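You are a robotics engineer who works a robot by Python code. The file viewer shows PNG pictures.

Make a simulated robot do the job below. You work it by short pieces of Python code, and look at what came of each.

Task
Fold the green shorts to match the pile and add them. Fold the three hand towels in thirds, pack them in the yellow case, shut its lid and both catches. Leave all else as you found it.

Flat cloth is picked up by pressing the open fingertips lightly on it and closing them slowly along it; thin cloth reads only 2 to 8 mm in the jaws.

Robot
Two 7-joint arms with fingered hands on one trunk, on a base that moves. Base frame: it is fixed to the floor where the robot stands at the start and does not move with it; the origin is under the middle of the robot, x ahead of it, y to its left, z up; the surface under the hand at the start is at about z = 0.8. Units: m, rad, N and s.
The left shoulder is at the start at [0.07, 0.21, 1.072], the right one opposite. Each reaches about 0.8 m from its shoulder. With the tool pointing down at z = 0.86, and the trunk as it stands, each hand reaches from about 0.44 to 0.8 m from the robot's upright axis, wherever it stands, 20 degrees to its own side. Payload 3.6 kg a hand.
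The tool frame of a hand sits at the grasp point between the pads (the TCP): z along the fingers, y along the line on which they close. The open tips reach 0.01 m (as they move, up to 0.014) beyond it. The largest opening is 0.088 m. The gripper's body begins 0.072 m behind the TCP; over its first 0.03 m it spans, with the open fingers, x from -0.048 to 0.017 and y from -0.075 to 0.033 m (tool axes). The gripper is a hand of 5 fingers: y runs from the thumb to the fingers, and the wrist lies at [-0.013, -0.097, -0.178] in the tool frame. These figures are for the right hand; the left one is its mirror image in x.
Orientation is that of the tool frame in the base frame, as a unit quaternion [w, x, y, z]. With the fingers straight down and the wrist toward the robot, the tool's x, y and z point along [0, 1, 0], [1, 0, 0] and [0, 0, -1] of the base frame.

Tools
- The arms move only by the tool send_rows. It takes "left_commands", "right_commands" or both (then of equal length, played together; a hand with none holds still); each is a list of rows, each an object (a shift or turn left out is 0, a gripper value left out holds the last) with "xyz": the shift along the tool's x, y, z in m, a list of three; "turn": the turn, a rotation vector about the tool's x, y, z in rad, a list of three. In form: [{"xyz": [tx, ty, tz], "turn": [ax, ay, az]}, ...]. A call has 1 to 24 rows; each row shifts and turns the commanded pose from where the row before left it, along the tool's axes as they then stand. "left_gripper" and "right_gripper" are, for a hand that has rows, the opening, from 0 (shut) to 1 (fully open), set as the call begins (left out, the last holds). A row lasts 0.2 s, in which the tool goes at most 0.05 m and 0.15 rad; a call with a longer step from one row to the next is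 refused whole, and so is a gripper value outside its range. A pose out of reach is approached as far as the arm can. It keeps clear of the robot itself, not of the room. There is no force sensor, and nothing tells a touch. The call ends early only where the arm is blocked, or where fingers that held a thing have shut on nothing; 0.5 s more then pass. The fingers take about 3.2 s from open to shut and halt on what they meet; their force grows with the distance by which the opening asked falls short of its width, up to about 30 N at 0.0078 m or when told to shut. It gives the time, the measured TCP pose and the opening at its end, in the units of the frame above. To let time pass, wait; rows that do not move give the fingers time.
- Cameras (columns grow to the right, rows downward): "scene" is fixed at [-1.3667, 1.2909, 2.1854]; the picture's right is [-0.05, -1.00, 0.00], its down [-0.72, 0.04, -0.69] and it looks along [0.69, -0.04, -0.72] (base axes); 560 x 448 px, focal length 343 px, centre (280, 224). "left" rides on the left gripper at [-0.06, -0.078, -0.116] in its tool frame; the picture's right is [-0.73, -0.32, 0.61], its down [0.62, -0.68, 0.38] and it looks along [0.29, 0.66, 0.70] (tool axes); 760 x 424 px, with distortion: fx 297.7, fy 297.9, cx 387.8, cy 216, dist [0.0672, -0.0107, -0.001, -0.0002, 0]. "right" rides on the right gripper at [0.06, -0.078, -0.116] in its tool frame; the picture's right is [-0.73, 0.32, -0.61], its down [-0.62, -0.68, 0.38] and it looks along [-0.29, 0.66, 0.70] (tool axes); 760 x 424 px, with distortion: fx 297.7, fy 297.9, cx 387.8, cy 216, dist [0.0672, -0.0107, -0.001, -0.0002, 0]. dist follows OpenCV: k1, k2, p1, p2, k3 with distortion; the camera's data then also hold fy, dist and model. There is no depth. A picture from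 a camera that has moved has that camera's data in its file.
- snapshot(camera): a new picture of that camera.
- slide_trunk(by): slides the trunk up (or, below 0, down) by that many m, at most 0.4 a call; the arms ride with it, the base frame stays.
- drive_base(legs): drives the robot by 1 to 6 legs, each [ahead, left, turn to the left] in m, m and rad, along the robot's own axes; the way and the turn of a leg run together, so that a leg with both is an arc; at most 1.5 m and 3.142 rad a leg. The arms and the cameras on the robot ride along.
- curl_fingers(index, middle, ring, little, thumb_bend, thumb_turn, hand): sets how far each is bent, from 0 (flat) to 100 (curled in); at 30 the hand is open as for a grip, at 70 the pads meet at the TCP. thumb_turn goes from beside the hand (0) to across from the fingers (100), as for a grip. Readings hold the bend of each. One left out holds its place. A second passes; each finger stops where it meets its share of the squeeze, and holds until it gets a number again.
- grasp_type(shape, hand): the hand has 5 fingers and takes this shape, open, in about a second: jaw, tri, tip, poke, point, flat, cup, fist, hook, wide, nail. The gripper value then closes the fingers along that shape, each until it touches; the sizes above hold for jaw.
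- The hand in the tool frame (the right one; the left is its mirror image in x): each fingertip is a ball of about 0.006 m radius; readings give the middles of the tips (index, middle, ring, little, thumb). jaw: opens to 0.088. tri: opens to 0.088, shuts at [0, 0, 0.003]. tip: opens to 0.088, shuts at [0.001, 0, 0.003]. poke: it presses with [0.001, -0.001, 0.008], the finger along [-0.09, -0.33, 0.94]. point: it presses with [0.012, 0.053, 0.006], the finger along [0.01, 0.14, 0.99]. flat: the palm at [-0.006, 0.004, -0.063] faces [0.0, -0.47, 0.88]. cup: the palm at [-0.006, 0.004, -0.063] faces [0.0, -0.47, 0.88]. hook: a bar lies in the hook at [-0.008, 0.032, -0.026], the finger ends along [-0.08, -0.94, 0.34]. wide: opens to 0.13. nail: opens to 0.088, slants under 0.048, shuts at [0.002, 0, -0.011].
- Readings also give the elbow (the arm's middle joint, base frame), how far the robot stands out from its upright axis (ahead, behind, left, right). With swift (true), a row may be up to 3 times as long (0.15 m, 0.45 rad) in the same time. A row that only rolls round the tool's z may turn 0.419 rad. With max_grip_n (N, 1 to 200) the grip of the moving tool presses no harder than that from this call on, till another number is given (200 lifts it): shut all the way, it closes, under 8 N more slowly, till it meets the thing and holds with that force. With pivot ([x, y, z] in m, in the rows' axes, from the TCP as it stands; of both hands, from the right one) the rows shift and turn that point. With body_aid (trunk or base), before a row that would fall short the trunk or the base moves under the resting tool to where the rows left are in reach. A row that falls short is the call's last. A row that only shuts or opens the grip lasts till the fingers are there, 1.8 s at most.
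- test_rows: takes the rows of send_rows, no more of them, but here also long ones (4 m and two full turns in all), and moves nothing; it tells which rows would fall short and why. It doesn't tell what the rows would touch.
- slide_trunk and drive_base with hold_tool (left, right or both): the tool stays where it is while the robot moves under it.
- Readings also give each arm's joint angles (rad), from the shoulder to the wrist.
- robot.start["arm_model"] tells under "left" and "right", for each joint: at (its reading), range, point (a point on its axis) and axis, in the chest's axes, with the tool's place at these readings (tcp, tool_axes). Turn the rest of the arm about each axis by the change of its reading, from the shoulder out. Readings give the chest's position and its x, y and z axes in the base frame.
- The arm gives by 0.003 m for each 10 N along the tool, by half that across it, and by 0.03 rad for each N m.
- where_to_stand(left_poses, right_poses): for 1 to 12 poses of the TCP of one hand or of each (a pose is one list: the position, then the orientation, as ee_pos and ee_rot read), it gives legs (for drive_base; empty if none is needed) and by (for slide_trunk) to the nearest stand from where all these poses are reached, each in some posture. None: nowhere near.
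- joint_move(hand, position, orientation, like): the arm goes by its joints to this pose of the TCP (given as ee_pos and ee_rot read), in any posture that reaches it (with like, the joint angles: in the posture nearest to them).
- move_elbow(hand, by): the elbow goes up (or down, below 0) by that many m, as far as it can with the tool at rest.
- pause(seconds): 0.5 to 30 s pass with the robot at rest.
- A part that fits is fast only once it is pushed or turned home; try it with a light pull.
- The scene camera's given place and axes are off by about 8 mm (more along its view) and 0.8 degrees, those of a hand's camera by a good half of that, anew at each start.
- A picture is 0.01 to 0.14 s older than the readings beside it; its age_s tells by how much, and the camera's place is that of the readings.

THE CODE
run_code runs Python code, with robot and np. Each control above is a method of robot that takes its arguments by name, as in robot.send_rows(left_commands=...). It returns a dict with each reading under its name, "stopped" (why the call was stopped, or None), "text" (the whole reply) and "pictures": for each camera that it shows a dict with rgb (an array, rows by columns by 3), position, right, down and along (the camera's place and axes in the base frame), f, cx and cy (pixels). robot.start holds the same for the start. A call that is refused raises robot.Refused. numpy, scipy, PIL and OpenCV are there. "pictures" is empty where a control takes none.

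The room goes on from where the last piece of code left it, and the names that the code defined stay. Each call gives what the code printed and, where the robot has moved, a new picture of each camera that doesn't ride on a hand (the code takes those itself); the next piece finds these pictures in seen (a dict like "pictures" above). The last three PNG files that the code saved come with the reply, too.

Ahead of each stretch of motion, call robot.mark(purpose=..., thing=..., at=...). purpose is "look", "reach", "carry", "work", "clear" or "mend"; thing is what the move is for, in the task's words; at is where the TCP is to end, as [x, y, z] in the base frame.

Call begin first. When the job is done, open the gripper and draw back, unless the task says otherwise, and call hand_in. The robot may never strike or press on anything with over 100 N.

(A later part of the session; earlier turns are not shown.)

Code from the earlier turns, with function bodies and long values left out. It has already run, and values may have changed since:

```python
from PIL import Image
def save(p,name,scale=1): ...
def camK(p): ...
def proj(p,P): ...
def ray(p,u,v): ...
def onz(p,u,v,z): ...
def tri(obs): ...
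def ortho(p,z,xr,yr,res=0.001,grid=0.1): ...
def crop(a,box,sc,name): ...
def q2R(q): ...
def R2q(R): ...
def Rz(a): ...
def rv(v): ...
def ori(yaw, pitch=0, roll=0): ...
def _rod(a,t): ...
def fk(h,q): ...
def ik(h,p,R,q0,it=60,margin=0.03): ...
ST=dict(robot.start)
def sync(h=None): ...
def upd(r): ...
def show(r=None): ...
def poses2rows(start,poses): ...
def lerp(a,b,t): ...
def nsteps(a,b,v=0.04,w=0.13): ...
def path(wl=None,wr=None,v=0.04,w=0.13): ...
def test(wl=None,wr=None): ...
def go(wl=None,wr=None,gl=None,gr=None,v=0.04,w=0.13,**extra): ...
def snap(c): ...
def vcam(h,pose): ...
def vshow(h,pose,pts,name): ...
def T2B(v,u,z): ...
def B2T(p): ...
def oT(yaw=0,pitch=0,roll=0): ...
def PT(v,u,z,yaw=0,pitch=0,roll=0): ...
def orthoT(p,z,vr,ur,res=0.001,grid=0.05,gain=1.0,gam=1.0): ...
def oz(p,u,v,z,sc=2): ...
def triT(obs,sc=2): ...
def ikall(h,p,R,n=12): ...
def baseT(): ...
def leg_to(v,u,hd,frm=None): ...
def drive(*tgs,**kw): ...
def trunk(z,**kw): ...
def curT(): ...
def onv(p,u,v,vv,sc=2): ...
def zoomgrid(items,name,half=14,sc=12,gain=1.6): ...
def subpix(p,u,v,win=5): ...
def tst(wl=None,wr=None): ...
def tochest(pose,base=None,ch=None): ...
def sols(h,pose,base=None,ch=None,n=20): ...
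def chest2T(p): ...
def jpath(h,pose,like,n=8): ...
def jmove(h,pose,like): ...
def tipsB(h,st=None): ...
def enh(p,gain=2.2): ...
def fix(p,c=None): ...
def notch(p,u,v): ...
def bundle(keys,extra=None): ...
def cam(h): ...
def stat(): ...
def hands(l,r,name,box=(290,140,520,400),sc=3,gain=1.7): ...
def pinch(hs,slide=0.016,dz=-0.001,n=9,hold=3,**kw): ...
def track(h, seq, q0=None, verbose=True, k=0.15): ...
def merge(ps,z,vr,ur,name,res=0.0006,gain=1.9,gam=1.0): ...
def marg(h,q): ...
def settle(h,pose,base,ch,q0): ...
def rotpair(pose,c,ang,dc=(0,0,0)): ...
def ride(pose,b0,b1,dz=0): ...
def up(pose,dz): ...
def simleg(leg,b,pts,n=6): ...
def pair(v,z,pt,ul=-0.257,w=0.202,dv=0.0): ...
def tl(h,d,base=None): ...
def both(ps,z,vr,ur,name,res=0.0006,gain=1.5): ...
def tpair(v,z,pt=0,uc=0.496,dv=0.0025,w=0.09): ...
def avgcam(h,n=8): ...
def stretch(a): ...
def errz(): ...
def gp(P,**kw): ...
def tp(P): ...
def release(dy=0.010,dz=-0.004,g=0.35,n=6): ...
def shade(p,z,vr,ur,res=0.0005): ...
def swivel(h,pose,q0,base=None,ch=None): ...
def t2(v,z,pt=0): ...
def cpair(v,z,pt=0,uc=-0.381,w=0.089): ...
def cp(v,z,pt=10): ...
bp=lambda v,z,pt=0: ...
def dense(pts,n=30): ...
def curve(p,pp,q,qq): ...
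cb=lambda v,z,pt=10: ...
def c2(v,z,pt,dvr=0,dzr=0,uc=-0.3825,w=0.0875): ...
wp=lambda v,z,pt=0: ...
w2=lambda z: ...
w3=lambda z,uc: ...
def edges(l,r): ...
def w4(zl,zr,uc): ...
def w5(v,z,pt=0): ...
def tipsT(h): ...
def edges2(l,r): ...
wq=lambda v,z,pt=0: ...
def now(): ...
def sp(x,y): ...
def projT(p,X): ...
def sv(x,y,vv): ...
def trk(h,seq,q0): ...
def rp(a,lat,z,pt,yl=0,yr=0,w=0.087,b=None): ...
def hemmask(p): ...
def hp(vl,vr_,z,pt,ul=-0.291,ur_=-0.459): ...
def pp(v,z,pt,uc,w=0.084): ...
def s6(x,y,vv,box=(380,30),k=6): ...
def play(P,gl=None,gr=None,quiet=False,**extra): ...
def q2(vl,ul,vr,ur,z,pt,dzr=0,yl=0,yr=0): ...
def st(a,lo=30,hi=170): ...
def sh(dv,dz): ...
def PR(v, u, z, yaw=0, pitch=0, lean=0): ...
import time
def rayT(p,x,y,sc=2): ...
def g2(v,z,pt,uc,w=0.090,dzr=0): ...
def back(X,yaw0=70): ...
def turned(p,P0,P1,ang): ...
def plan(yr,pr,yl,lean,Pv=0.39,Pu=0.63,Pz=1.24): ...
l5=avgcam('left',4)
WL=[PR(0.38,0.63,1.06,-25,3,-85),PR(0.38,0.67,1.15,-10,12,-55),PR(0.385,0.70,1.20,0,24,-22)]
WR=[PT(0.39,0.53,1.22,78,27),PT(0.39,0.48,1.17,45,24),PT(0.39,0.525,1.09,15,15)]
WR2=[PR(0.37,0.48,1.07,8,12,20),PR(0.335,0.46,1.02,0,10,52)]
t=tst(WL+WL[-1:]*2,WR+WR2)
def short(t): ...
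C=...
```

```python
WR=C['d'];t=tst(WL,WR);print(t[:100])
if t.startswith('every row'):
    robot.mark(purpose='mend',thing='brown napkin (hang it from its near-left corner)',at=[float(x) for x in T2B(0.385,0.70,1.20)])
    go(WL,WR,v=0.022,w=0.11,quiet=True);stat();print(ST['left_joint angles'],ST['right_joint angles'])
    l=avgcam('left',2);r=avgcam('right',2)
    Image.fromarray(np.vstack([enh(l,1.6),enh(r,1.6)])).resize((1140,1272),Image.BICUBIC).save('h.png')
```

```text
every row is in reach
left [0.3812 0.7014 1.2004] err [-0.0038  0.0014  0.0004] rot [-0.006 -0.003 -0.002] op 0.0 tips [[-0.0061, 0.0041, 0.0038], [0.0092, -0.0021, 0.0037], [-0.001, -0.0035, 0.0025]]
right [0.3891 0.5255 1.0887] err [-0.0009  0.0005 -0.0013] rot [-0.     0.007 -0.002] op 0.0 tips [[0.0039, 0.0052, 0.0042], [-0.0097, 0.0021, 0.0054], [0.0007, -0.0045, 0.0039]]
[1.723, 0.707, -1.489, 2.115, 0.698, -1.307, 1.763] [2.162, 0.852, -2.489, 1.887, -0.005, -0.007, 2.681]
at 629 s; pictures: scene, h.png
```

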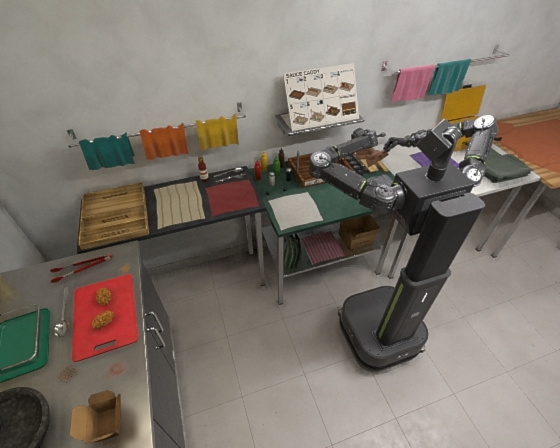

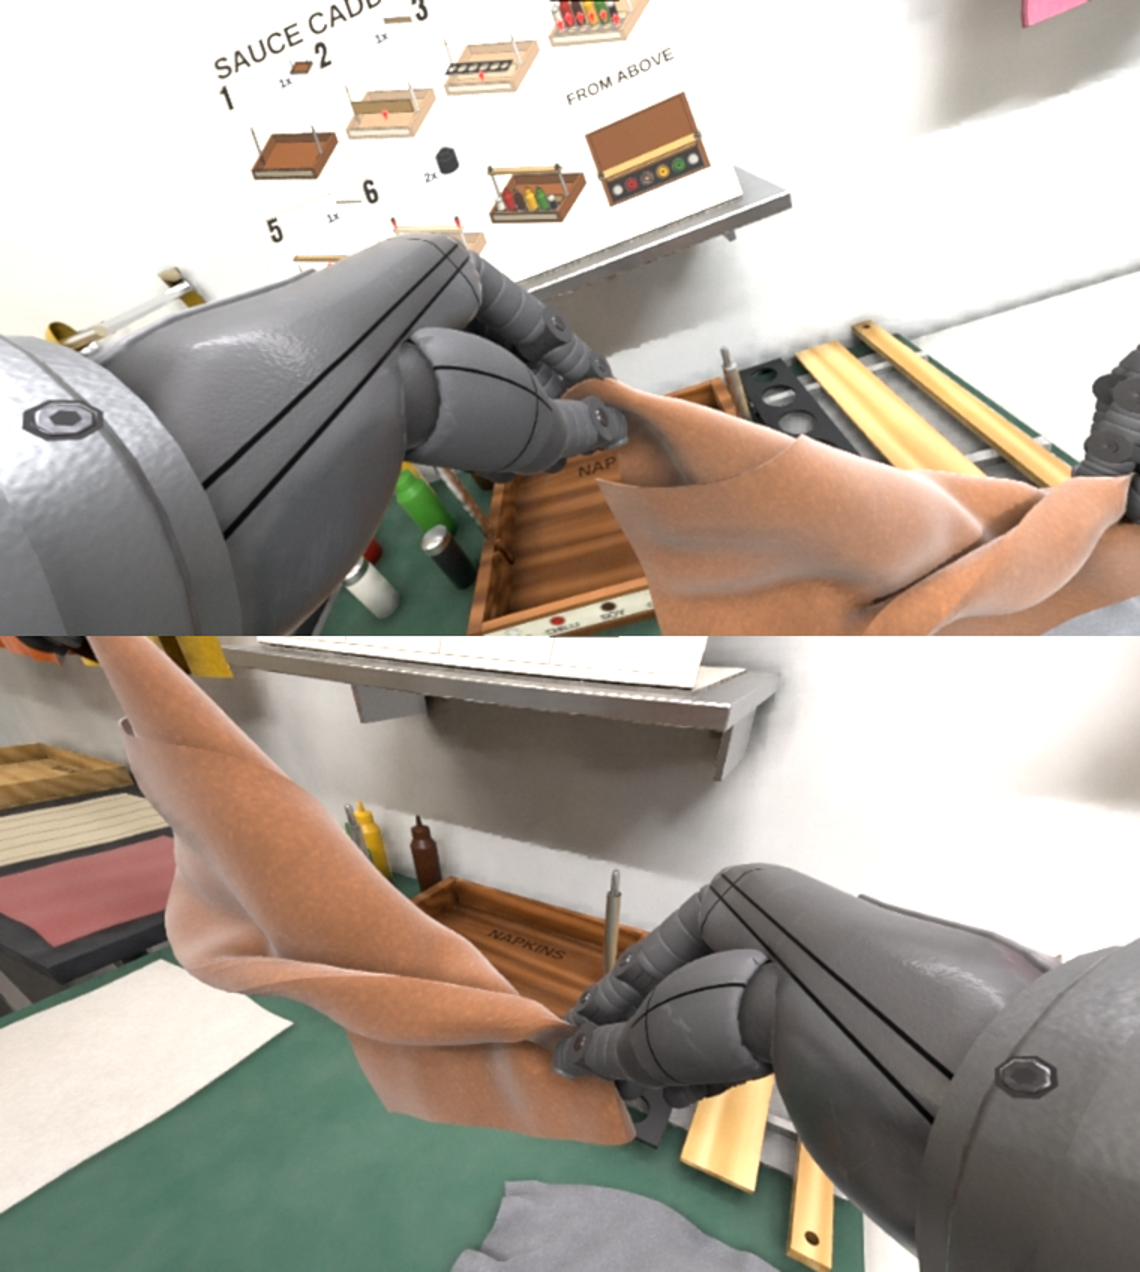

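```python
go(None,[PR(0.39,0.522,1.088,15,12,40)],gr=0.5,v=0.0006,quiet=True)
rr=upd(robot.move_elbow(hand='right',by=-0.16));print(rr['stopped'],ST['right_joint angles'])
WR2=[PR(0.35,0.46,1.03,3,10,55)]
t=tst(None,WR2);print(short(t))
if t.startswith('every row'):
    go(None,WR2,v=0.03,quiet=True);stat();robot.pause(seconds=1.0)
    l1=avgcam('left',4);r1=avgcam('right',4)
    Image.fromarray(enh(l1,1.5)).resize((1520,848),Image.BICUBIC).save('l.png')
    Image.fromarray(enh(r1,1.6)).resize((1520,848),Image.BICUBIC).save('r.png')
```

```text
None [2.157, 0.86, -2.489, 1.885, -0.007, -0.002, 2.676]
every row is in reach
left [0.3819 0.7012 1.2005] err [-0.0031  0.0012  0.0005] rot [-0.006 -0.003 -0.002] op 0.0 tips [[-0.0061, 0.0041, 0.0038], [0.0092, -0.0021, 0.0037], [-0.001, -0.0035, 0.0025]]
right [0.349  0.4602 1.0289] err [-0.001   0.0002 -0.0011] rot [ 0.006  0.001 -0.002] op 0.0435 tips [[0.0052, 0.0273, 0.0041], [-0.0097, 0.028, 0.0028], [0.0001, -0.0288, 0.0024]]
at 639 s; pictures: scene, l.png, r.png
```

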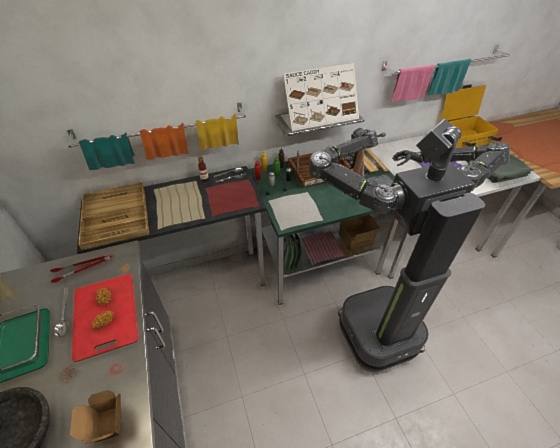

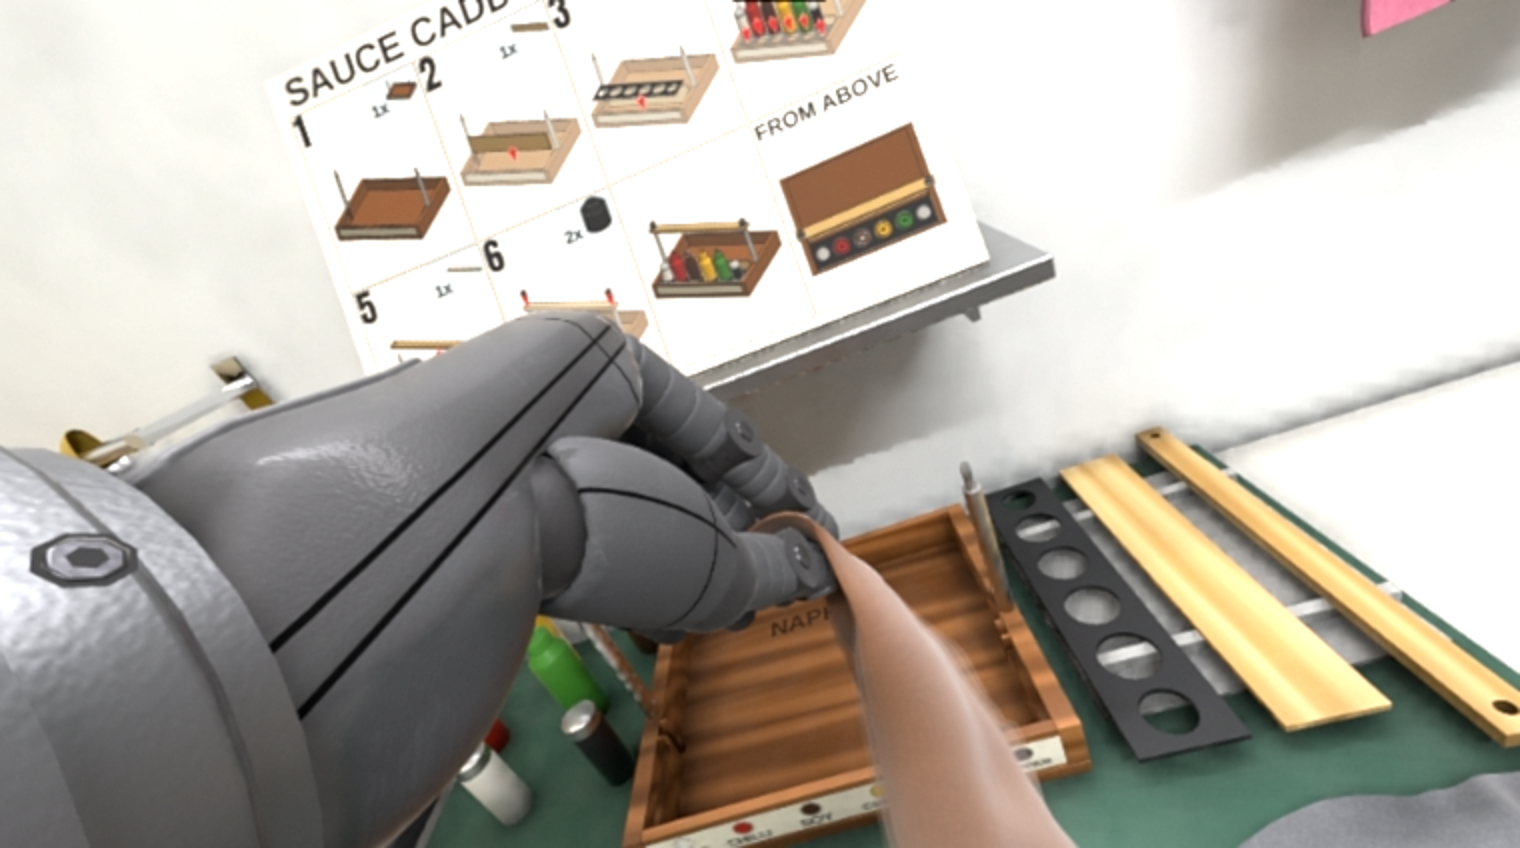

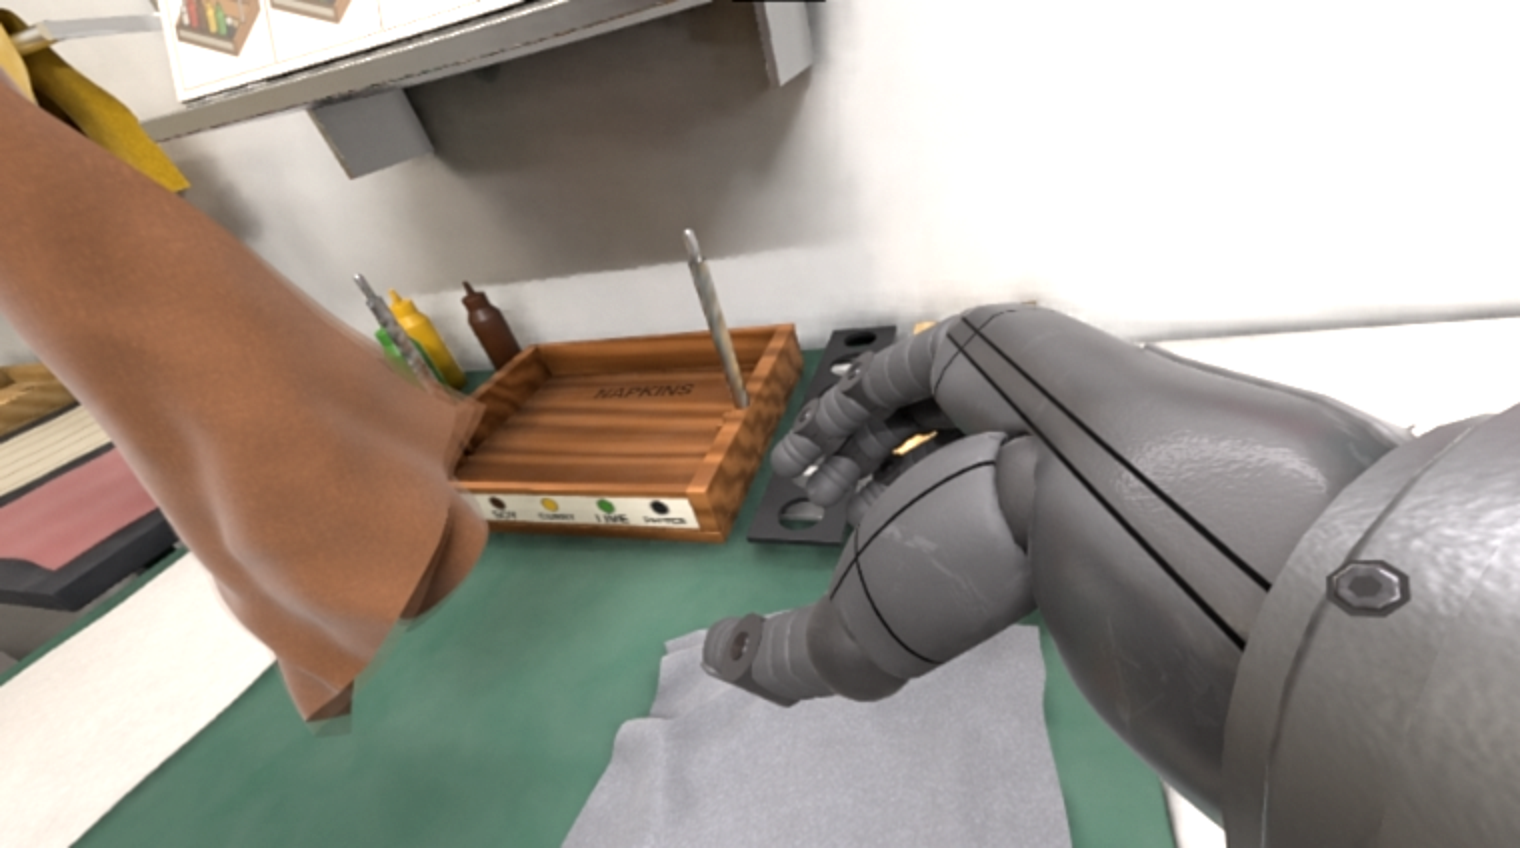

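```python
time.sleep(2.5)
l1=avgcam('left',6);r1=avgcam('right',6)
def gs(p,lo,hi,g=0.8):
    a=p['rgb'].astype(float)[...,0];return (np.clip((a-lo)/(hi-lo),0,1)**g*255).astype(np.uint8)
crop(gs(l1,40,190),(350,220,600,424),5,'l.png');crop(gs(r1,30,150),(0,20,300,400),3,'r.png')
ss=[snap('scene') for i in range(8)];a=np.mean([x['rgb'].astype(float) for x in ss],0).astype(np.uint8);crop(np.clip(a*1.5,0,255).astype(np.uint8),(325,120,405,200),11,'s.png')
```

```text
at 639 s; pictures: l.png, r.png, s.png
```

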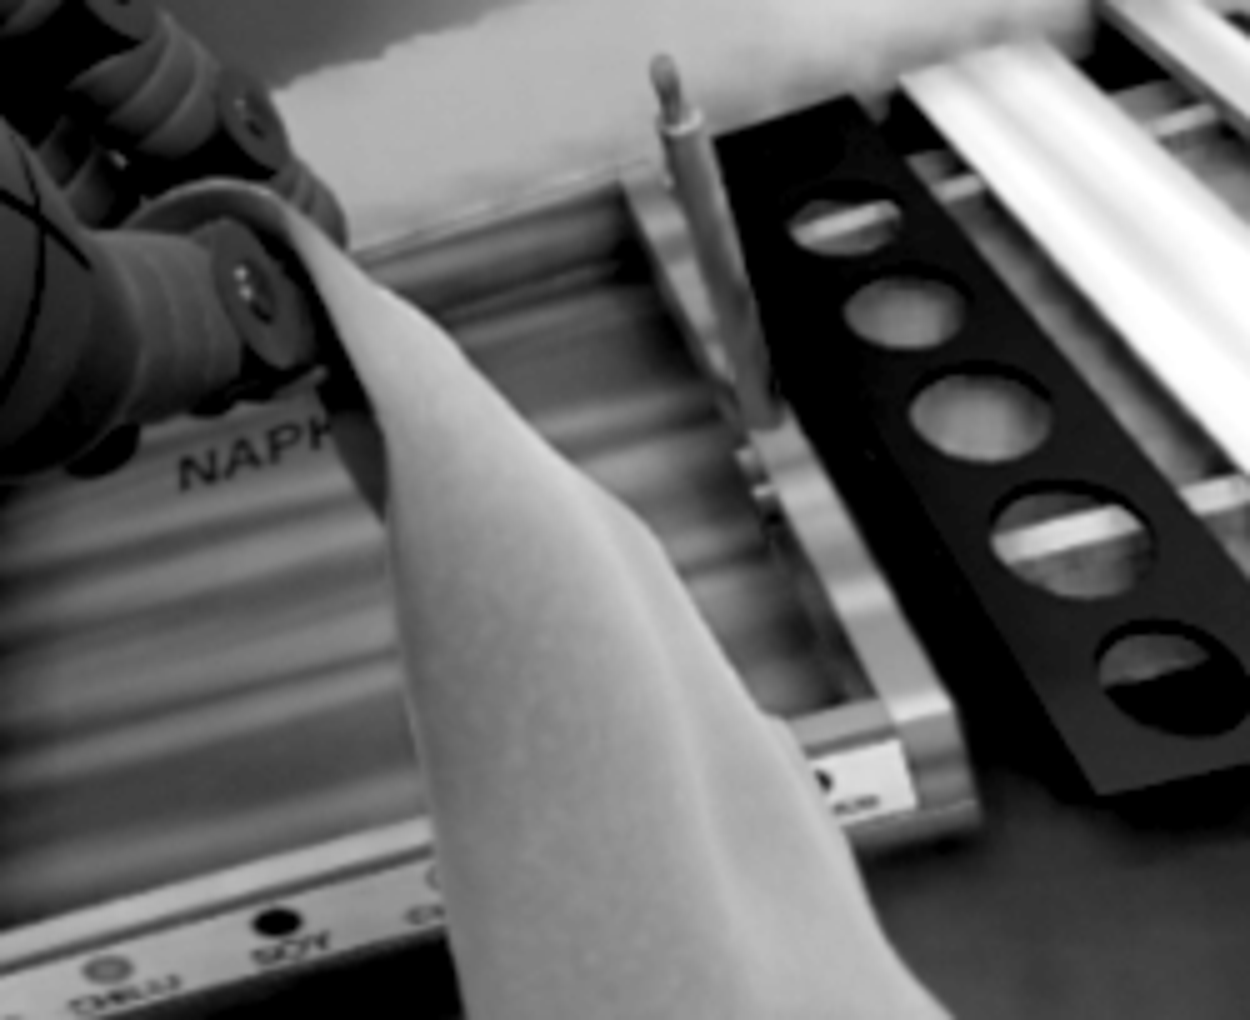

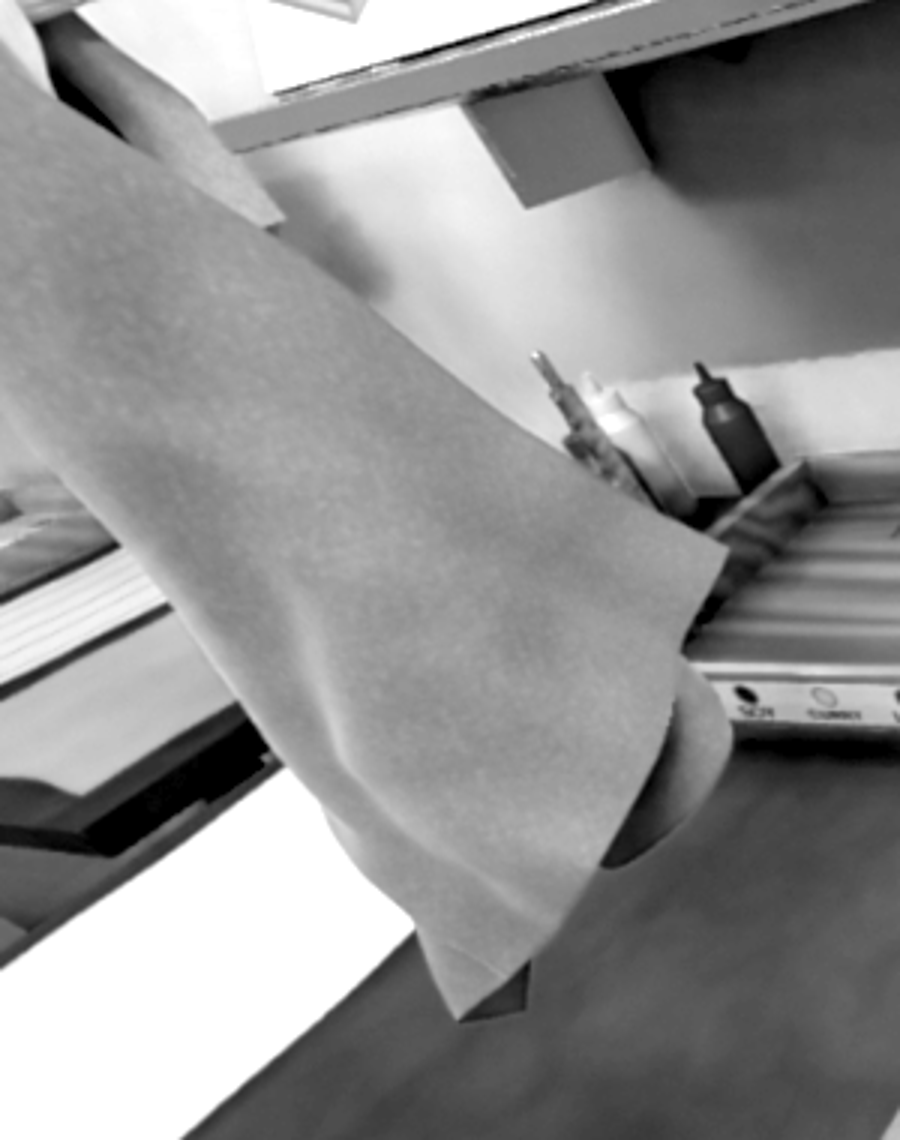

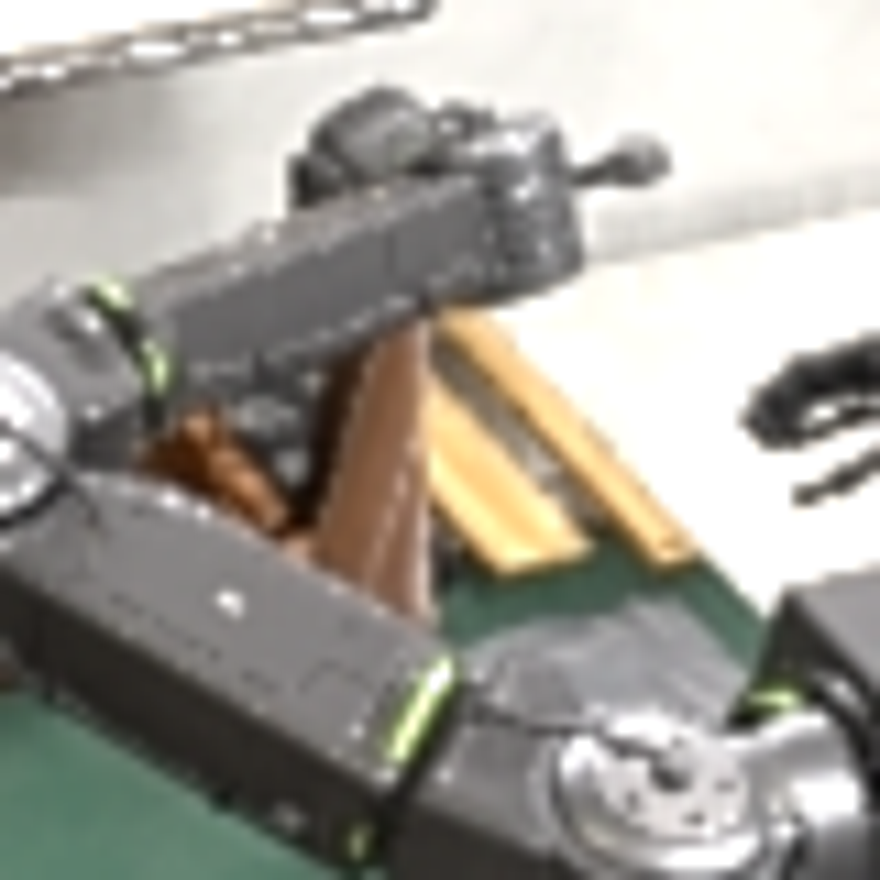

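```python
print(ST['left_joint angles'],ST['right_joint angles'])
for W in([PR(0.385,0.72,1.20,35,22,-10),PR(0.385,0.76,1.20,70,15,0)],[PR(0.385,0.72,1.20,35,22,-10),PR(0.385,0.78,1.20,90,15,0)],[PR(0.385,0.72,1.20,35,26,-22),PR(0.385,0.76,1.20,70,26,-22)],[PR(0.385,0.72,1.20,35,26,-22),PR(0.385,0.76,1.20,100,20,-30)],[PR(0.385,0.72,1.20,30,26,0),PR(0.385,0.76,1.20,50,30,10)]):
    print(short(tst(W,None)))
```

```text
[1.721, 0.705, -1.489, 2.112, 0.7, -1.306, 1.761] [1.609, 1.267, -2.037, 1.97, -0.087, -0.017, 2.597]
left hand would fall short: row 2 (row 2: joint 3, 6 at its end (1 is at the shoulder); short by 0.006 m and 0.105 rad; no clear posture reaches the last pose from here; it does with the base 0.1 m ahead and 0.0 to the left; it does with the tool turned by [-0
left hand would fall short: row 2 (row 2: joint 3, 6 at its end (1 is at the shoulder); short by 0.025 m and 0.436 rad; no clear posture reaches the last pose from here; it does with the base 0.2 m ahead and 0.0 to the left and the trunk moved by 0.15; it does
every row is in reach
left hand would fall short: row 2 (row 2: joint 3, 6 at its end (1 is at the shoulder); short by 0.016 m and 0.454 rad; no clear posture reaches the last pose from here; it does with the base 0.0 m ahead and -0.3 to the left and the trunk moved by -0.15; it do
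every row is in reach
at 639 s; pictures: scene
```

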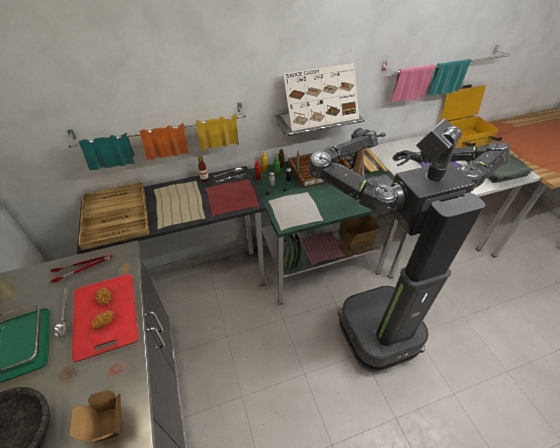

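```python
WL=[PR(0.41,0.72,1.21,35,26,-22),PR(0.45,0.72,1.22,72,26,-22)]
for WR in([PR(0.35,0.52,1.02,-25,6,70),PR(0.335,0.62,1.0,-60,0,80)],[PR(0.35,0.52,1.02,-25,6,70),PR(0.335,0.62,1.0,-45,0,80)]):
    print(short(tst(WL+WL[-1:],WR+[PR(0.41,0.72,1.02,-70,0,82)])))
    print(short(tst(WL+WL[-1:],WR+[PR(0.41,0.72,1.02,-95,0,82)])))
```

```text
left hand would fall short: row 2, 3 (row 2: joint 3, 6 at its end (1 is at the shoulder); short by 0.01 m and 0.157 rad; no clear posture reaches the last pose from here; it does with the base 0.0 m ahead and -0.3 to the left; it does with the tool turned by 
left hand would fall short: row 2, 3 (row 2: joint 3, 6 at its end (1 is at the shoulder); short by 0.01 m and 0.157 rad; no clear posture reaches the last pose from here; it does with the base 0.0 m ahead and -0.3 to the left; it does with the tool turned by 
left hand would fall short: row 2, 3 (row 2: joint 3, 6 at its end (1 is at the shoulder); short by 0.01 m and 0.157 rad; no clear posture reaches the last pose from here; it does with the base 0.0 m ahead and -0.3 to the left; it does with the tool turned by 
left hand would fall short: row 2, 3 (row 2: joint 3, 6 at its end (1 is at the shoulder); short by 0.01 m and 0.157 rad; no clear posture reaches the last pose from here; it does with the base 0.0 m ahead and -0.3 to the left; it does with the tool turned by
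at 639 s; pictures: scene
```

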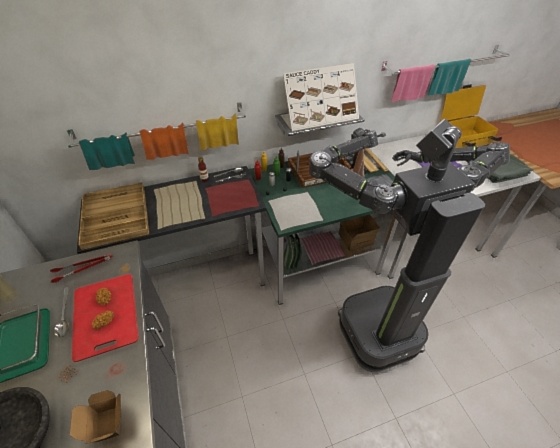

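```python
for (v_,u_,z_,y_) in[(0.45,0.78,1.22,68),(0.44,0.76,1.21,66),(0.44,0.74,1.21,62),(0.42,0.78,1.21,72)]:
    print(v_,u_,z_,y_,short(tst([PR(0.41,0.72,1.21,35,26,-22),PR(v_,u_,z_,y_,26,-22)],None))[:110])
for WR in([PR(0.35,0.52,1.02,-25,6,70),PR(0.335,0.64,1.0,-60,0,80)],[PR(0.35,0.52,1.02,-25,6,70),PR(0.335,0.64,1.0,-45,0,80)]):
    print(short(tst(None,WR+[PR(0.41,0.74,1.02,-70,0,82)])))
    print(short(tst(None,WR+[PR(0.41,0.74,1.02,-95,0,82)])))
```

```text
0.45 0.78 1.22 68 left hand would fall short: row 2 (row 2: joint 3, 6 at its end (1 is at the shoulder); short by 0.006 m and 0
0.44 0.76 1.21 66 every row is in reach
0.44 0.74 1.21 62 every row is in reach
0.42 0.78 1.21 72 left hand would fall short: row 2 (row 2: joint 3, 6 at its end (1 is at the shoulder); short by 0.007 m and 0
every row is in reach
right hand would fall short: row 3 (row 3: the arm would meet the robot's body; short by 0.072 m and 0.349 rad; no clear posture reaches the last pose from here; it does with the base 0.0 m ahead and 0.2 to the left; it does with the tool turned by [0.07, 0.01
every row is in reach
right hand would fall short: row 3 (row 3: the arm would meet the robot's body; short by 0.055 m and 0.384 rad; no clear posture reaches the last pose from here; it does with the base 0.0 m ahead and 0.2 to the left; it does with the tool turned by [0.07, 0.01
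at 639 s; pictures: scene
```

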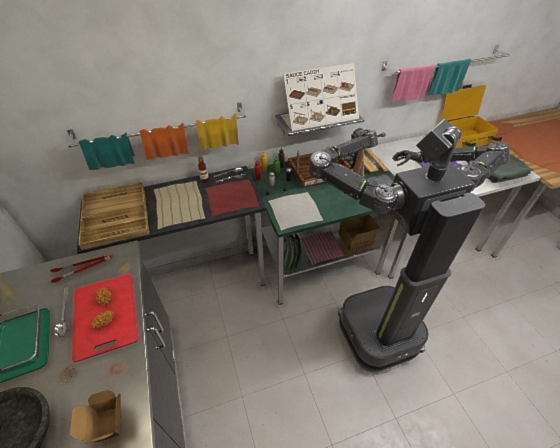

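```python
WL=[PR(0.41,0.72,1.21,33,26,-22),PR(0.44,0.735,1.21,62,26,-22)]
WR=[PR(0.345,0.53,1.02,-25,6,70),PR(0.335,0.62,1.0,-52,0,80)]
t=tst(WL,WR);print(short(t))
if t.startswith('every row'):
    robot.mark(purpose='mend',thing='brown napkin (near-right corner)',at=[float(x) for x in T2B(0.335,0.62,1.0)])
    go(WL,WR,v=0.02,w=0.09,quiet=True);stat();robot.pause(seconds=2.0)
    r2=avgcam('right',6)
    Image.fromarray(enh(r2,1.7)).resize((1520,848),Image.BICUBIC).save('r.png')
```

```text
every row is in reach
left [0.4365 0.7361 1.2107] err [-0.0035  0.0011  0.0007] rot [-0.005 -0.001 -0.004] op 0.0 tips [[-0.0056, 0.0057, 0.0043], [0.009, -0.003, 0.0023], [-0.0019, -0.0031, 0.0033]]
right [0.333  0.6205 0.9999] err [-0.002   0.0005 -0.0001] rot [0.005 0.    0.003] op 0.0435 tips [[0.0052, 0.0273, 0.0041], [-0.0097, 0.028, 0.0028], [0.0001, -0.0288, 0.0024]]
at 645 s; pictures: scene, r.png
```

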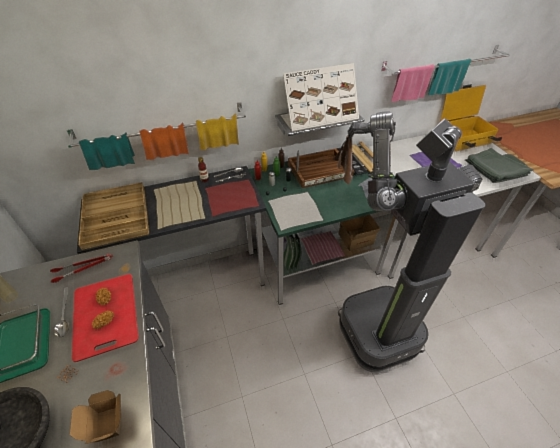

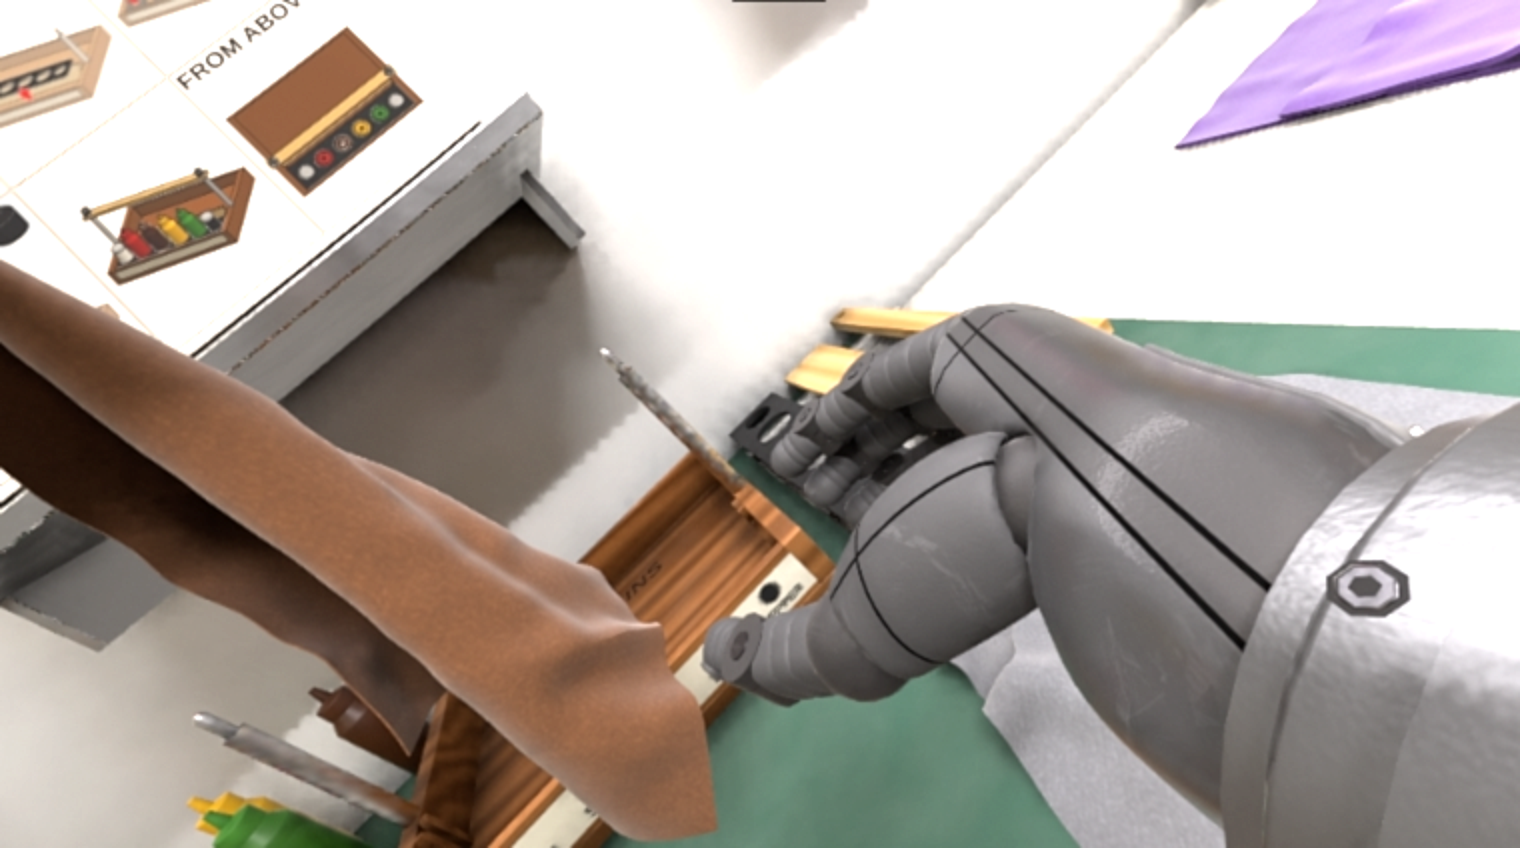

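```python
P1=np.array([0.3819,0.7012,1.2005]);P2=B2T(ST['left_ee_pos'])
r1t=turned(r1,T2B(*P1),T2B(*P2),62)
def z3(x,y): return (x/3*2,(y/3+20)*2)
for nm,a_,b_ in[('corner',z3(728,547),(412,755)),('low',z3(458,1020),(715,830)),('low-b',z3(458,1020),(660,625)),('tri',z3(528,1008),(715,830)),('roll',z3(610,865),(660,625)),('kink',z3(560,930),(660,625)),('corner-b',z3(728,547),(660,625)),('bump',z3(345,760),(600,570))]:
    X,e=triT([(r1t,*a_),(r2,*b_)]);print(nm,X,np.round(e,4),round(np.linalg.norm(X-P2),3),np.round(X-P2,3))
r2=avgcam('right',10);crop(gs(r2,10,130,0.7),(0,130,380,424),4,'r.png')
ss=[snap('scene') for i in range(10)];a=np.mean([x['rgb'].astype(float) for x in ss],0).astype(np.uint8);crop(np.clip(a*1.5,0,255).astype(np.uint8),(315,115,395,195),11,'s.png')
```

```text
corner [0.4889 0.8143 0.984 ] [0.0165 0.0165] 0.245 [ 0.052  0.078 -0.227]
low [0.3781 0.7109 0.9098] [0.0016 0.0016] 0.308 [-0.058 -0.025 -0.301]
low-b [0.4238 0.6755 0.9549] [0.0045 0.0045] 0.263 [-0.013 -0.061 -0.256]
tri [0.3908 0.7173 0.8975] [0.0016 0.0016] 0.317 [-0.046 -0.019 -0.313]
roll [0.4554 0.6961 0.9509] [0.0133 0.0133] 0.264 [ 0.019 -0.04  -0.26 ]
kink [0.4437 0.6877 0.9507] [0.005 0.005] 0.265 [ 0.007 -0.048 -0.26 ]
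corner-b [0.499  0.7242 0.9778] [0.0621 0.0621] 0.241 [ 0.063 -0.012 -0.233]
bump [0.427  0.6885 1.0095] [0.02 0.02] 0.207 [-0.009 -0.048 -0.201]
at 645 s; pictures: r.png, s.png
```

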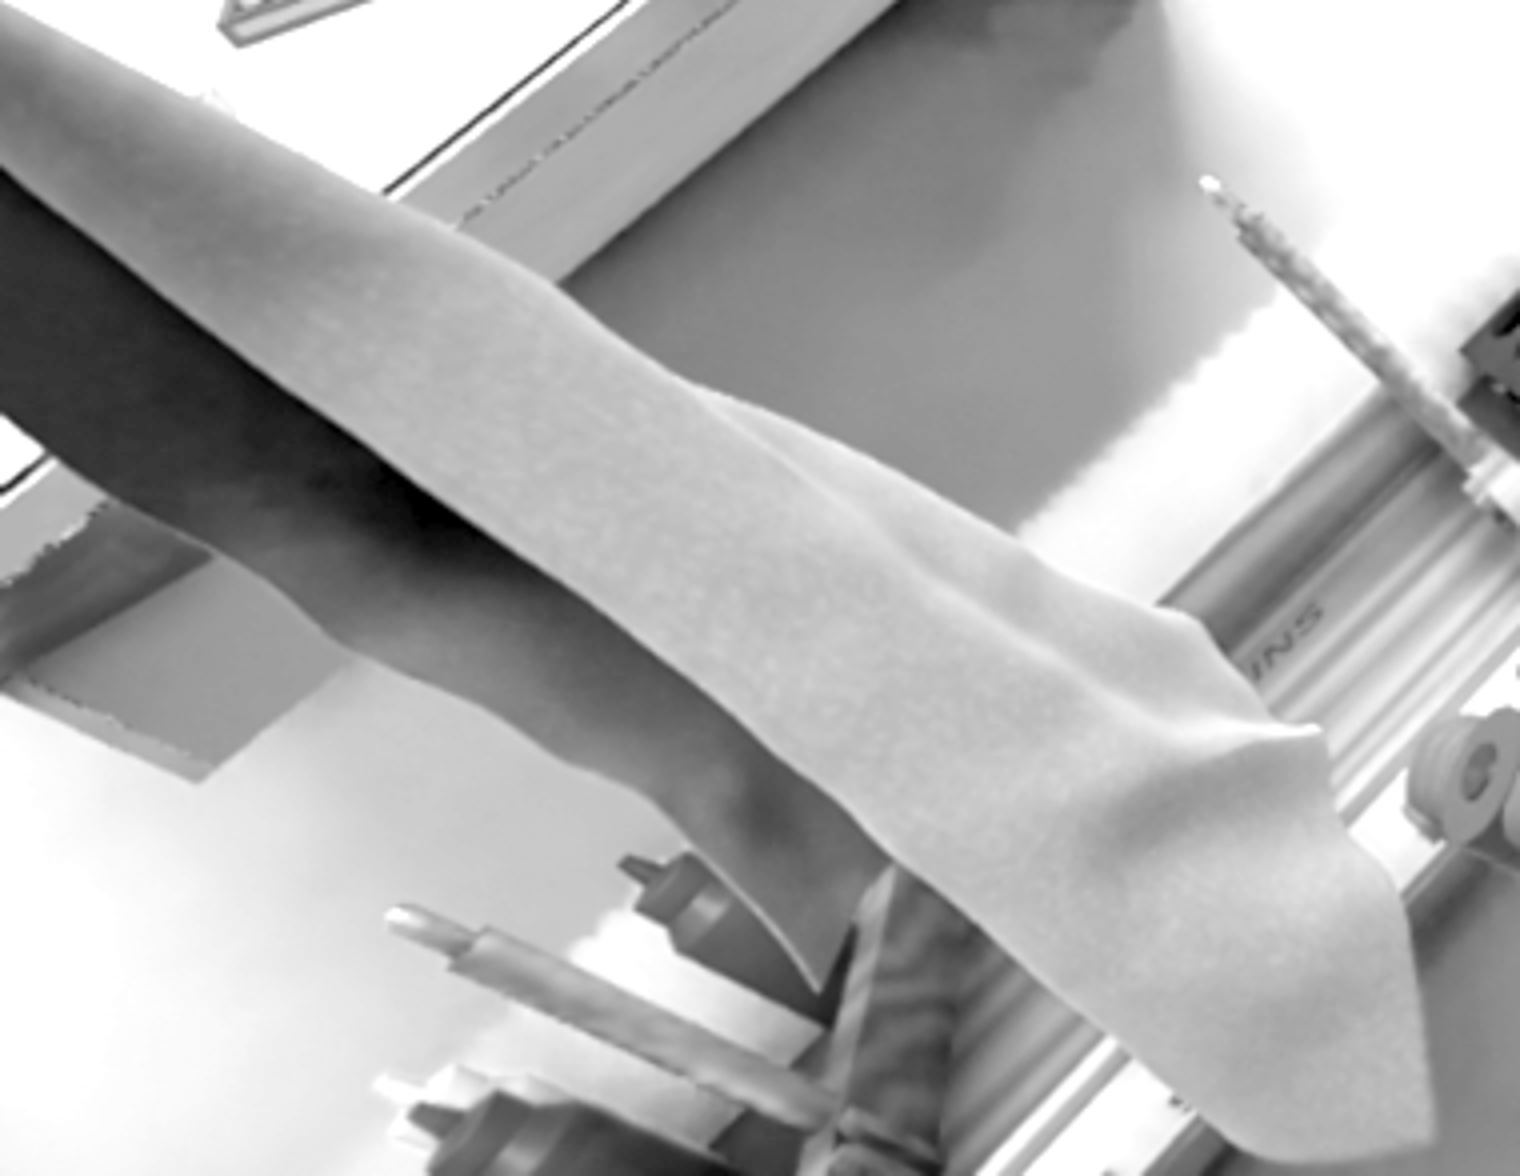

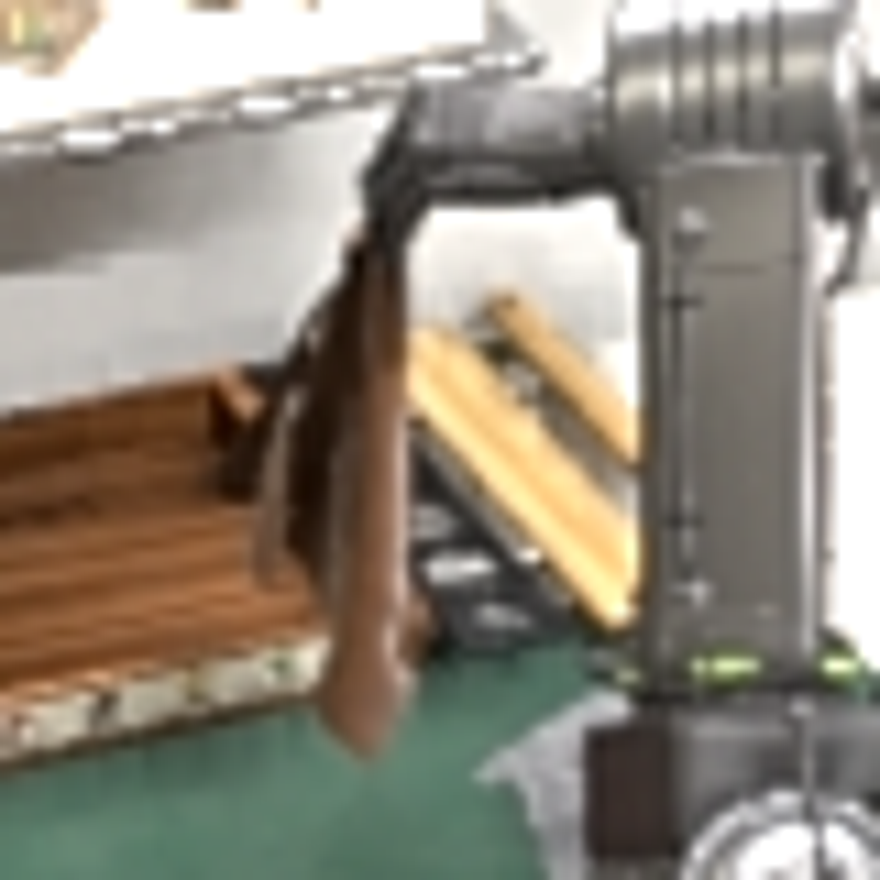

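```python
for W in([PR(0.44,0.735,1.30,55,32,-22)],[PR(0.44,0.735,1.30,45,32,-22)],[PR(0.43,0.735,1.29,62,26,-22)],[PR(0.43,0.735,1.30,40,34,-22)]):
    print(short(tst(W,None))[:120])
for W in([PR(0.35,0.66,0.955,-55,0,95)],[PR(0.35,0.66,0.955,-60,0,90)],[PR(0.36,0.68,0.96,-60,0,100)]):
    print(short(tst(None,W))[:160])
```

```text
every row is in reach
every row is in reach
every row is in reach
every row is in reach
right hand would fall short: row 1 (row 1: joint 7 at its end (1 is at the shoulder); short by 0.008 m and 0.035 rad; another posture of the arm reaches the las
every row is in reach
right hand would fall short: row 1 (row 1: joint 7 at its end (1 is at the shoulder); short by 0.023 m and 0.122 rad; another posture of the arm reaches the las
at 645 s; pictures: scene
```

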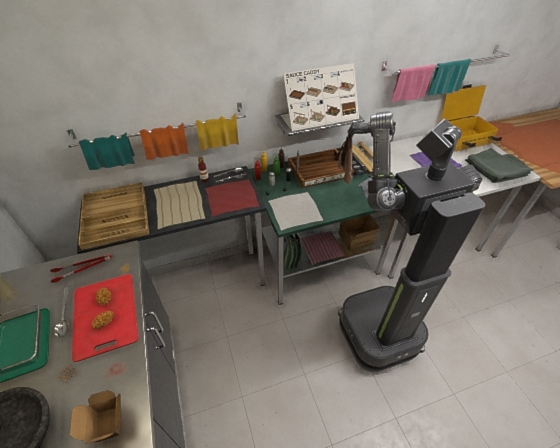

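```python
WL=[PR(0.43,0.735,1.29,62,26,-22)];WR=[PR(0.35,0.68,0.94,-60,0,89)]
t=tst(WL,WR);print(short(t))
if not t.startswith('every row'):
    WR=[PR(0.35,0.66,0.955,-60,0,90)];t=tst(WL,WR);print(short(t))
if t.startswith('every row'):
    robot.mark(purpose='mend',thing='brown napkin (near-right corner)',at=[float(x) for x in WR[0][0]])
    go(WL,WR,v=0.012,w=0.09,quiet=True);stat();time.sleep(1.0)
    r3=avgcam('right',8)
    crop(gs(r3,5,130,0.6),(0,60,420,424),3.5,'r.png')
```

```text
every row is in reach
left [0.4253 0.7362 1.291 ] err [-0.0047  0.0012  0.001 ] rot [-0.002 -0.002 -0.003] op 0.0 tips [[-0.0056, 0.0057, 0.0043], [0.009, -0.003, 0.0023], [-0.0019, -0.0031, 0.0033]]
right [0.3472 0.6813 0.9404] err [-0.0028  0.0013  0.0004] rot [0.002 0.002 0.007] op 0.0435 tips [[0.0052, 0.0273, 0.0041], [-0.0097, 0.028, 0.0028], [0.0001, -0.0288, 0.0024]]
at 648 s; pictures: scene, r.png
```

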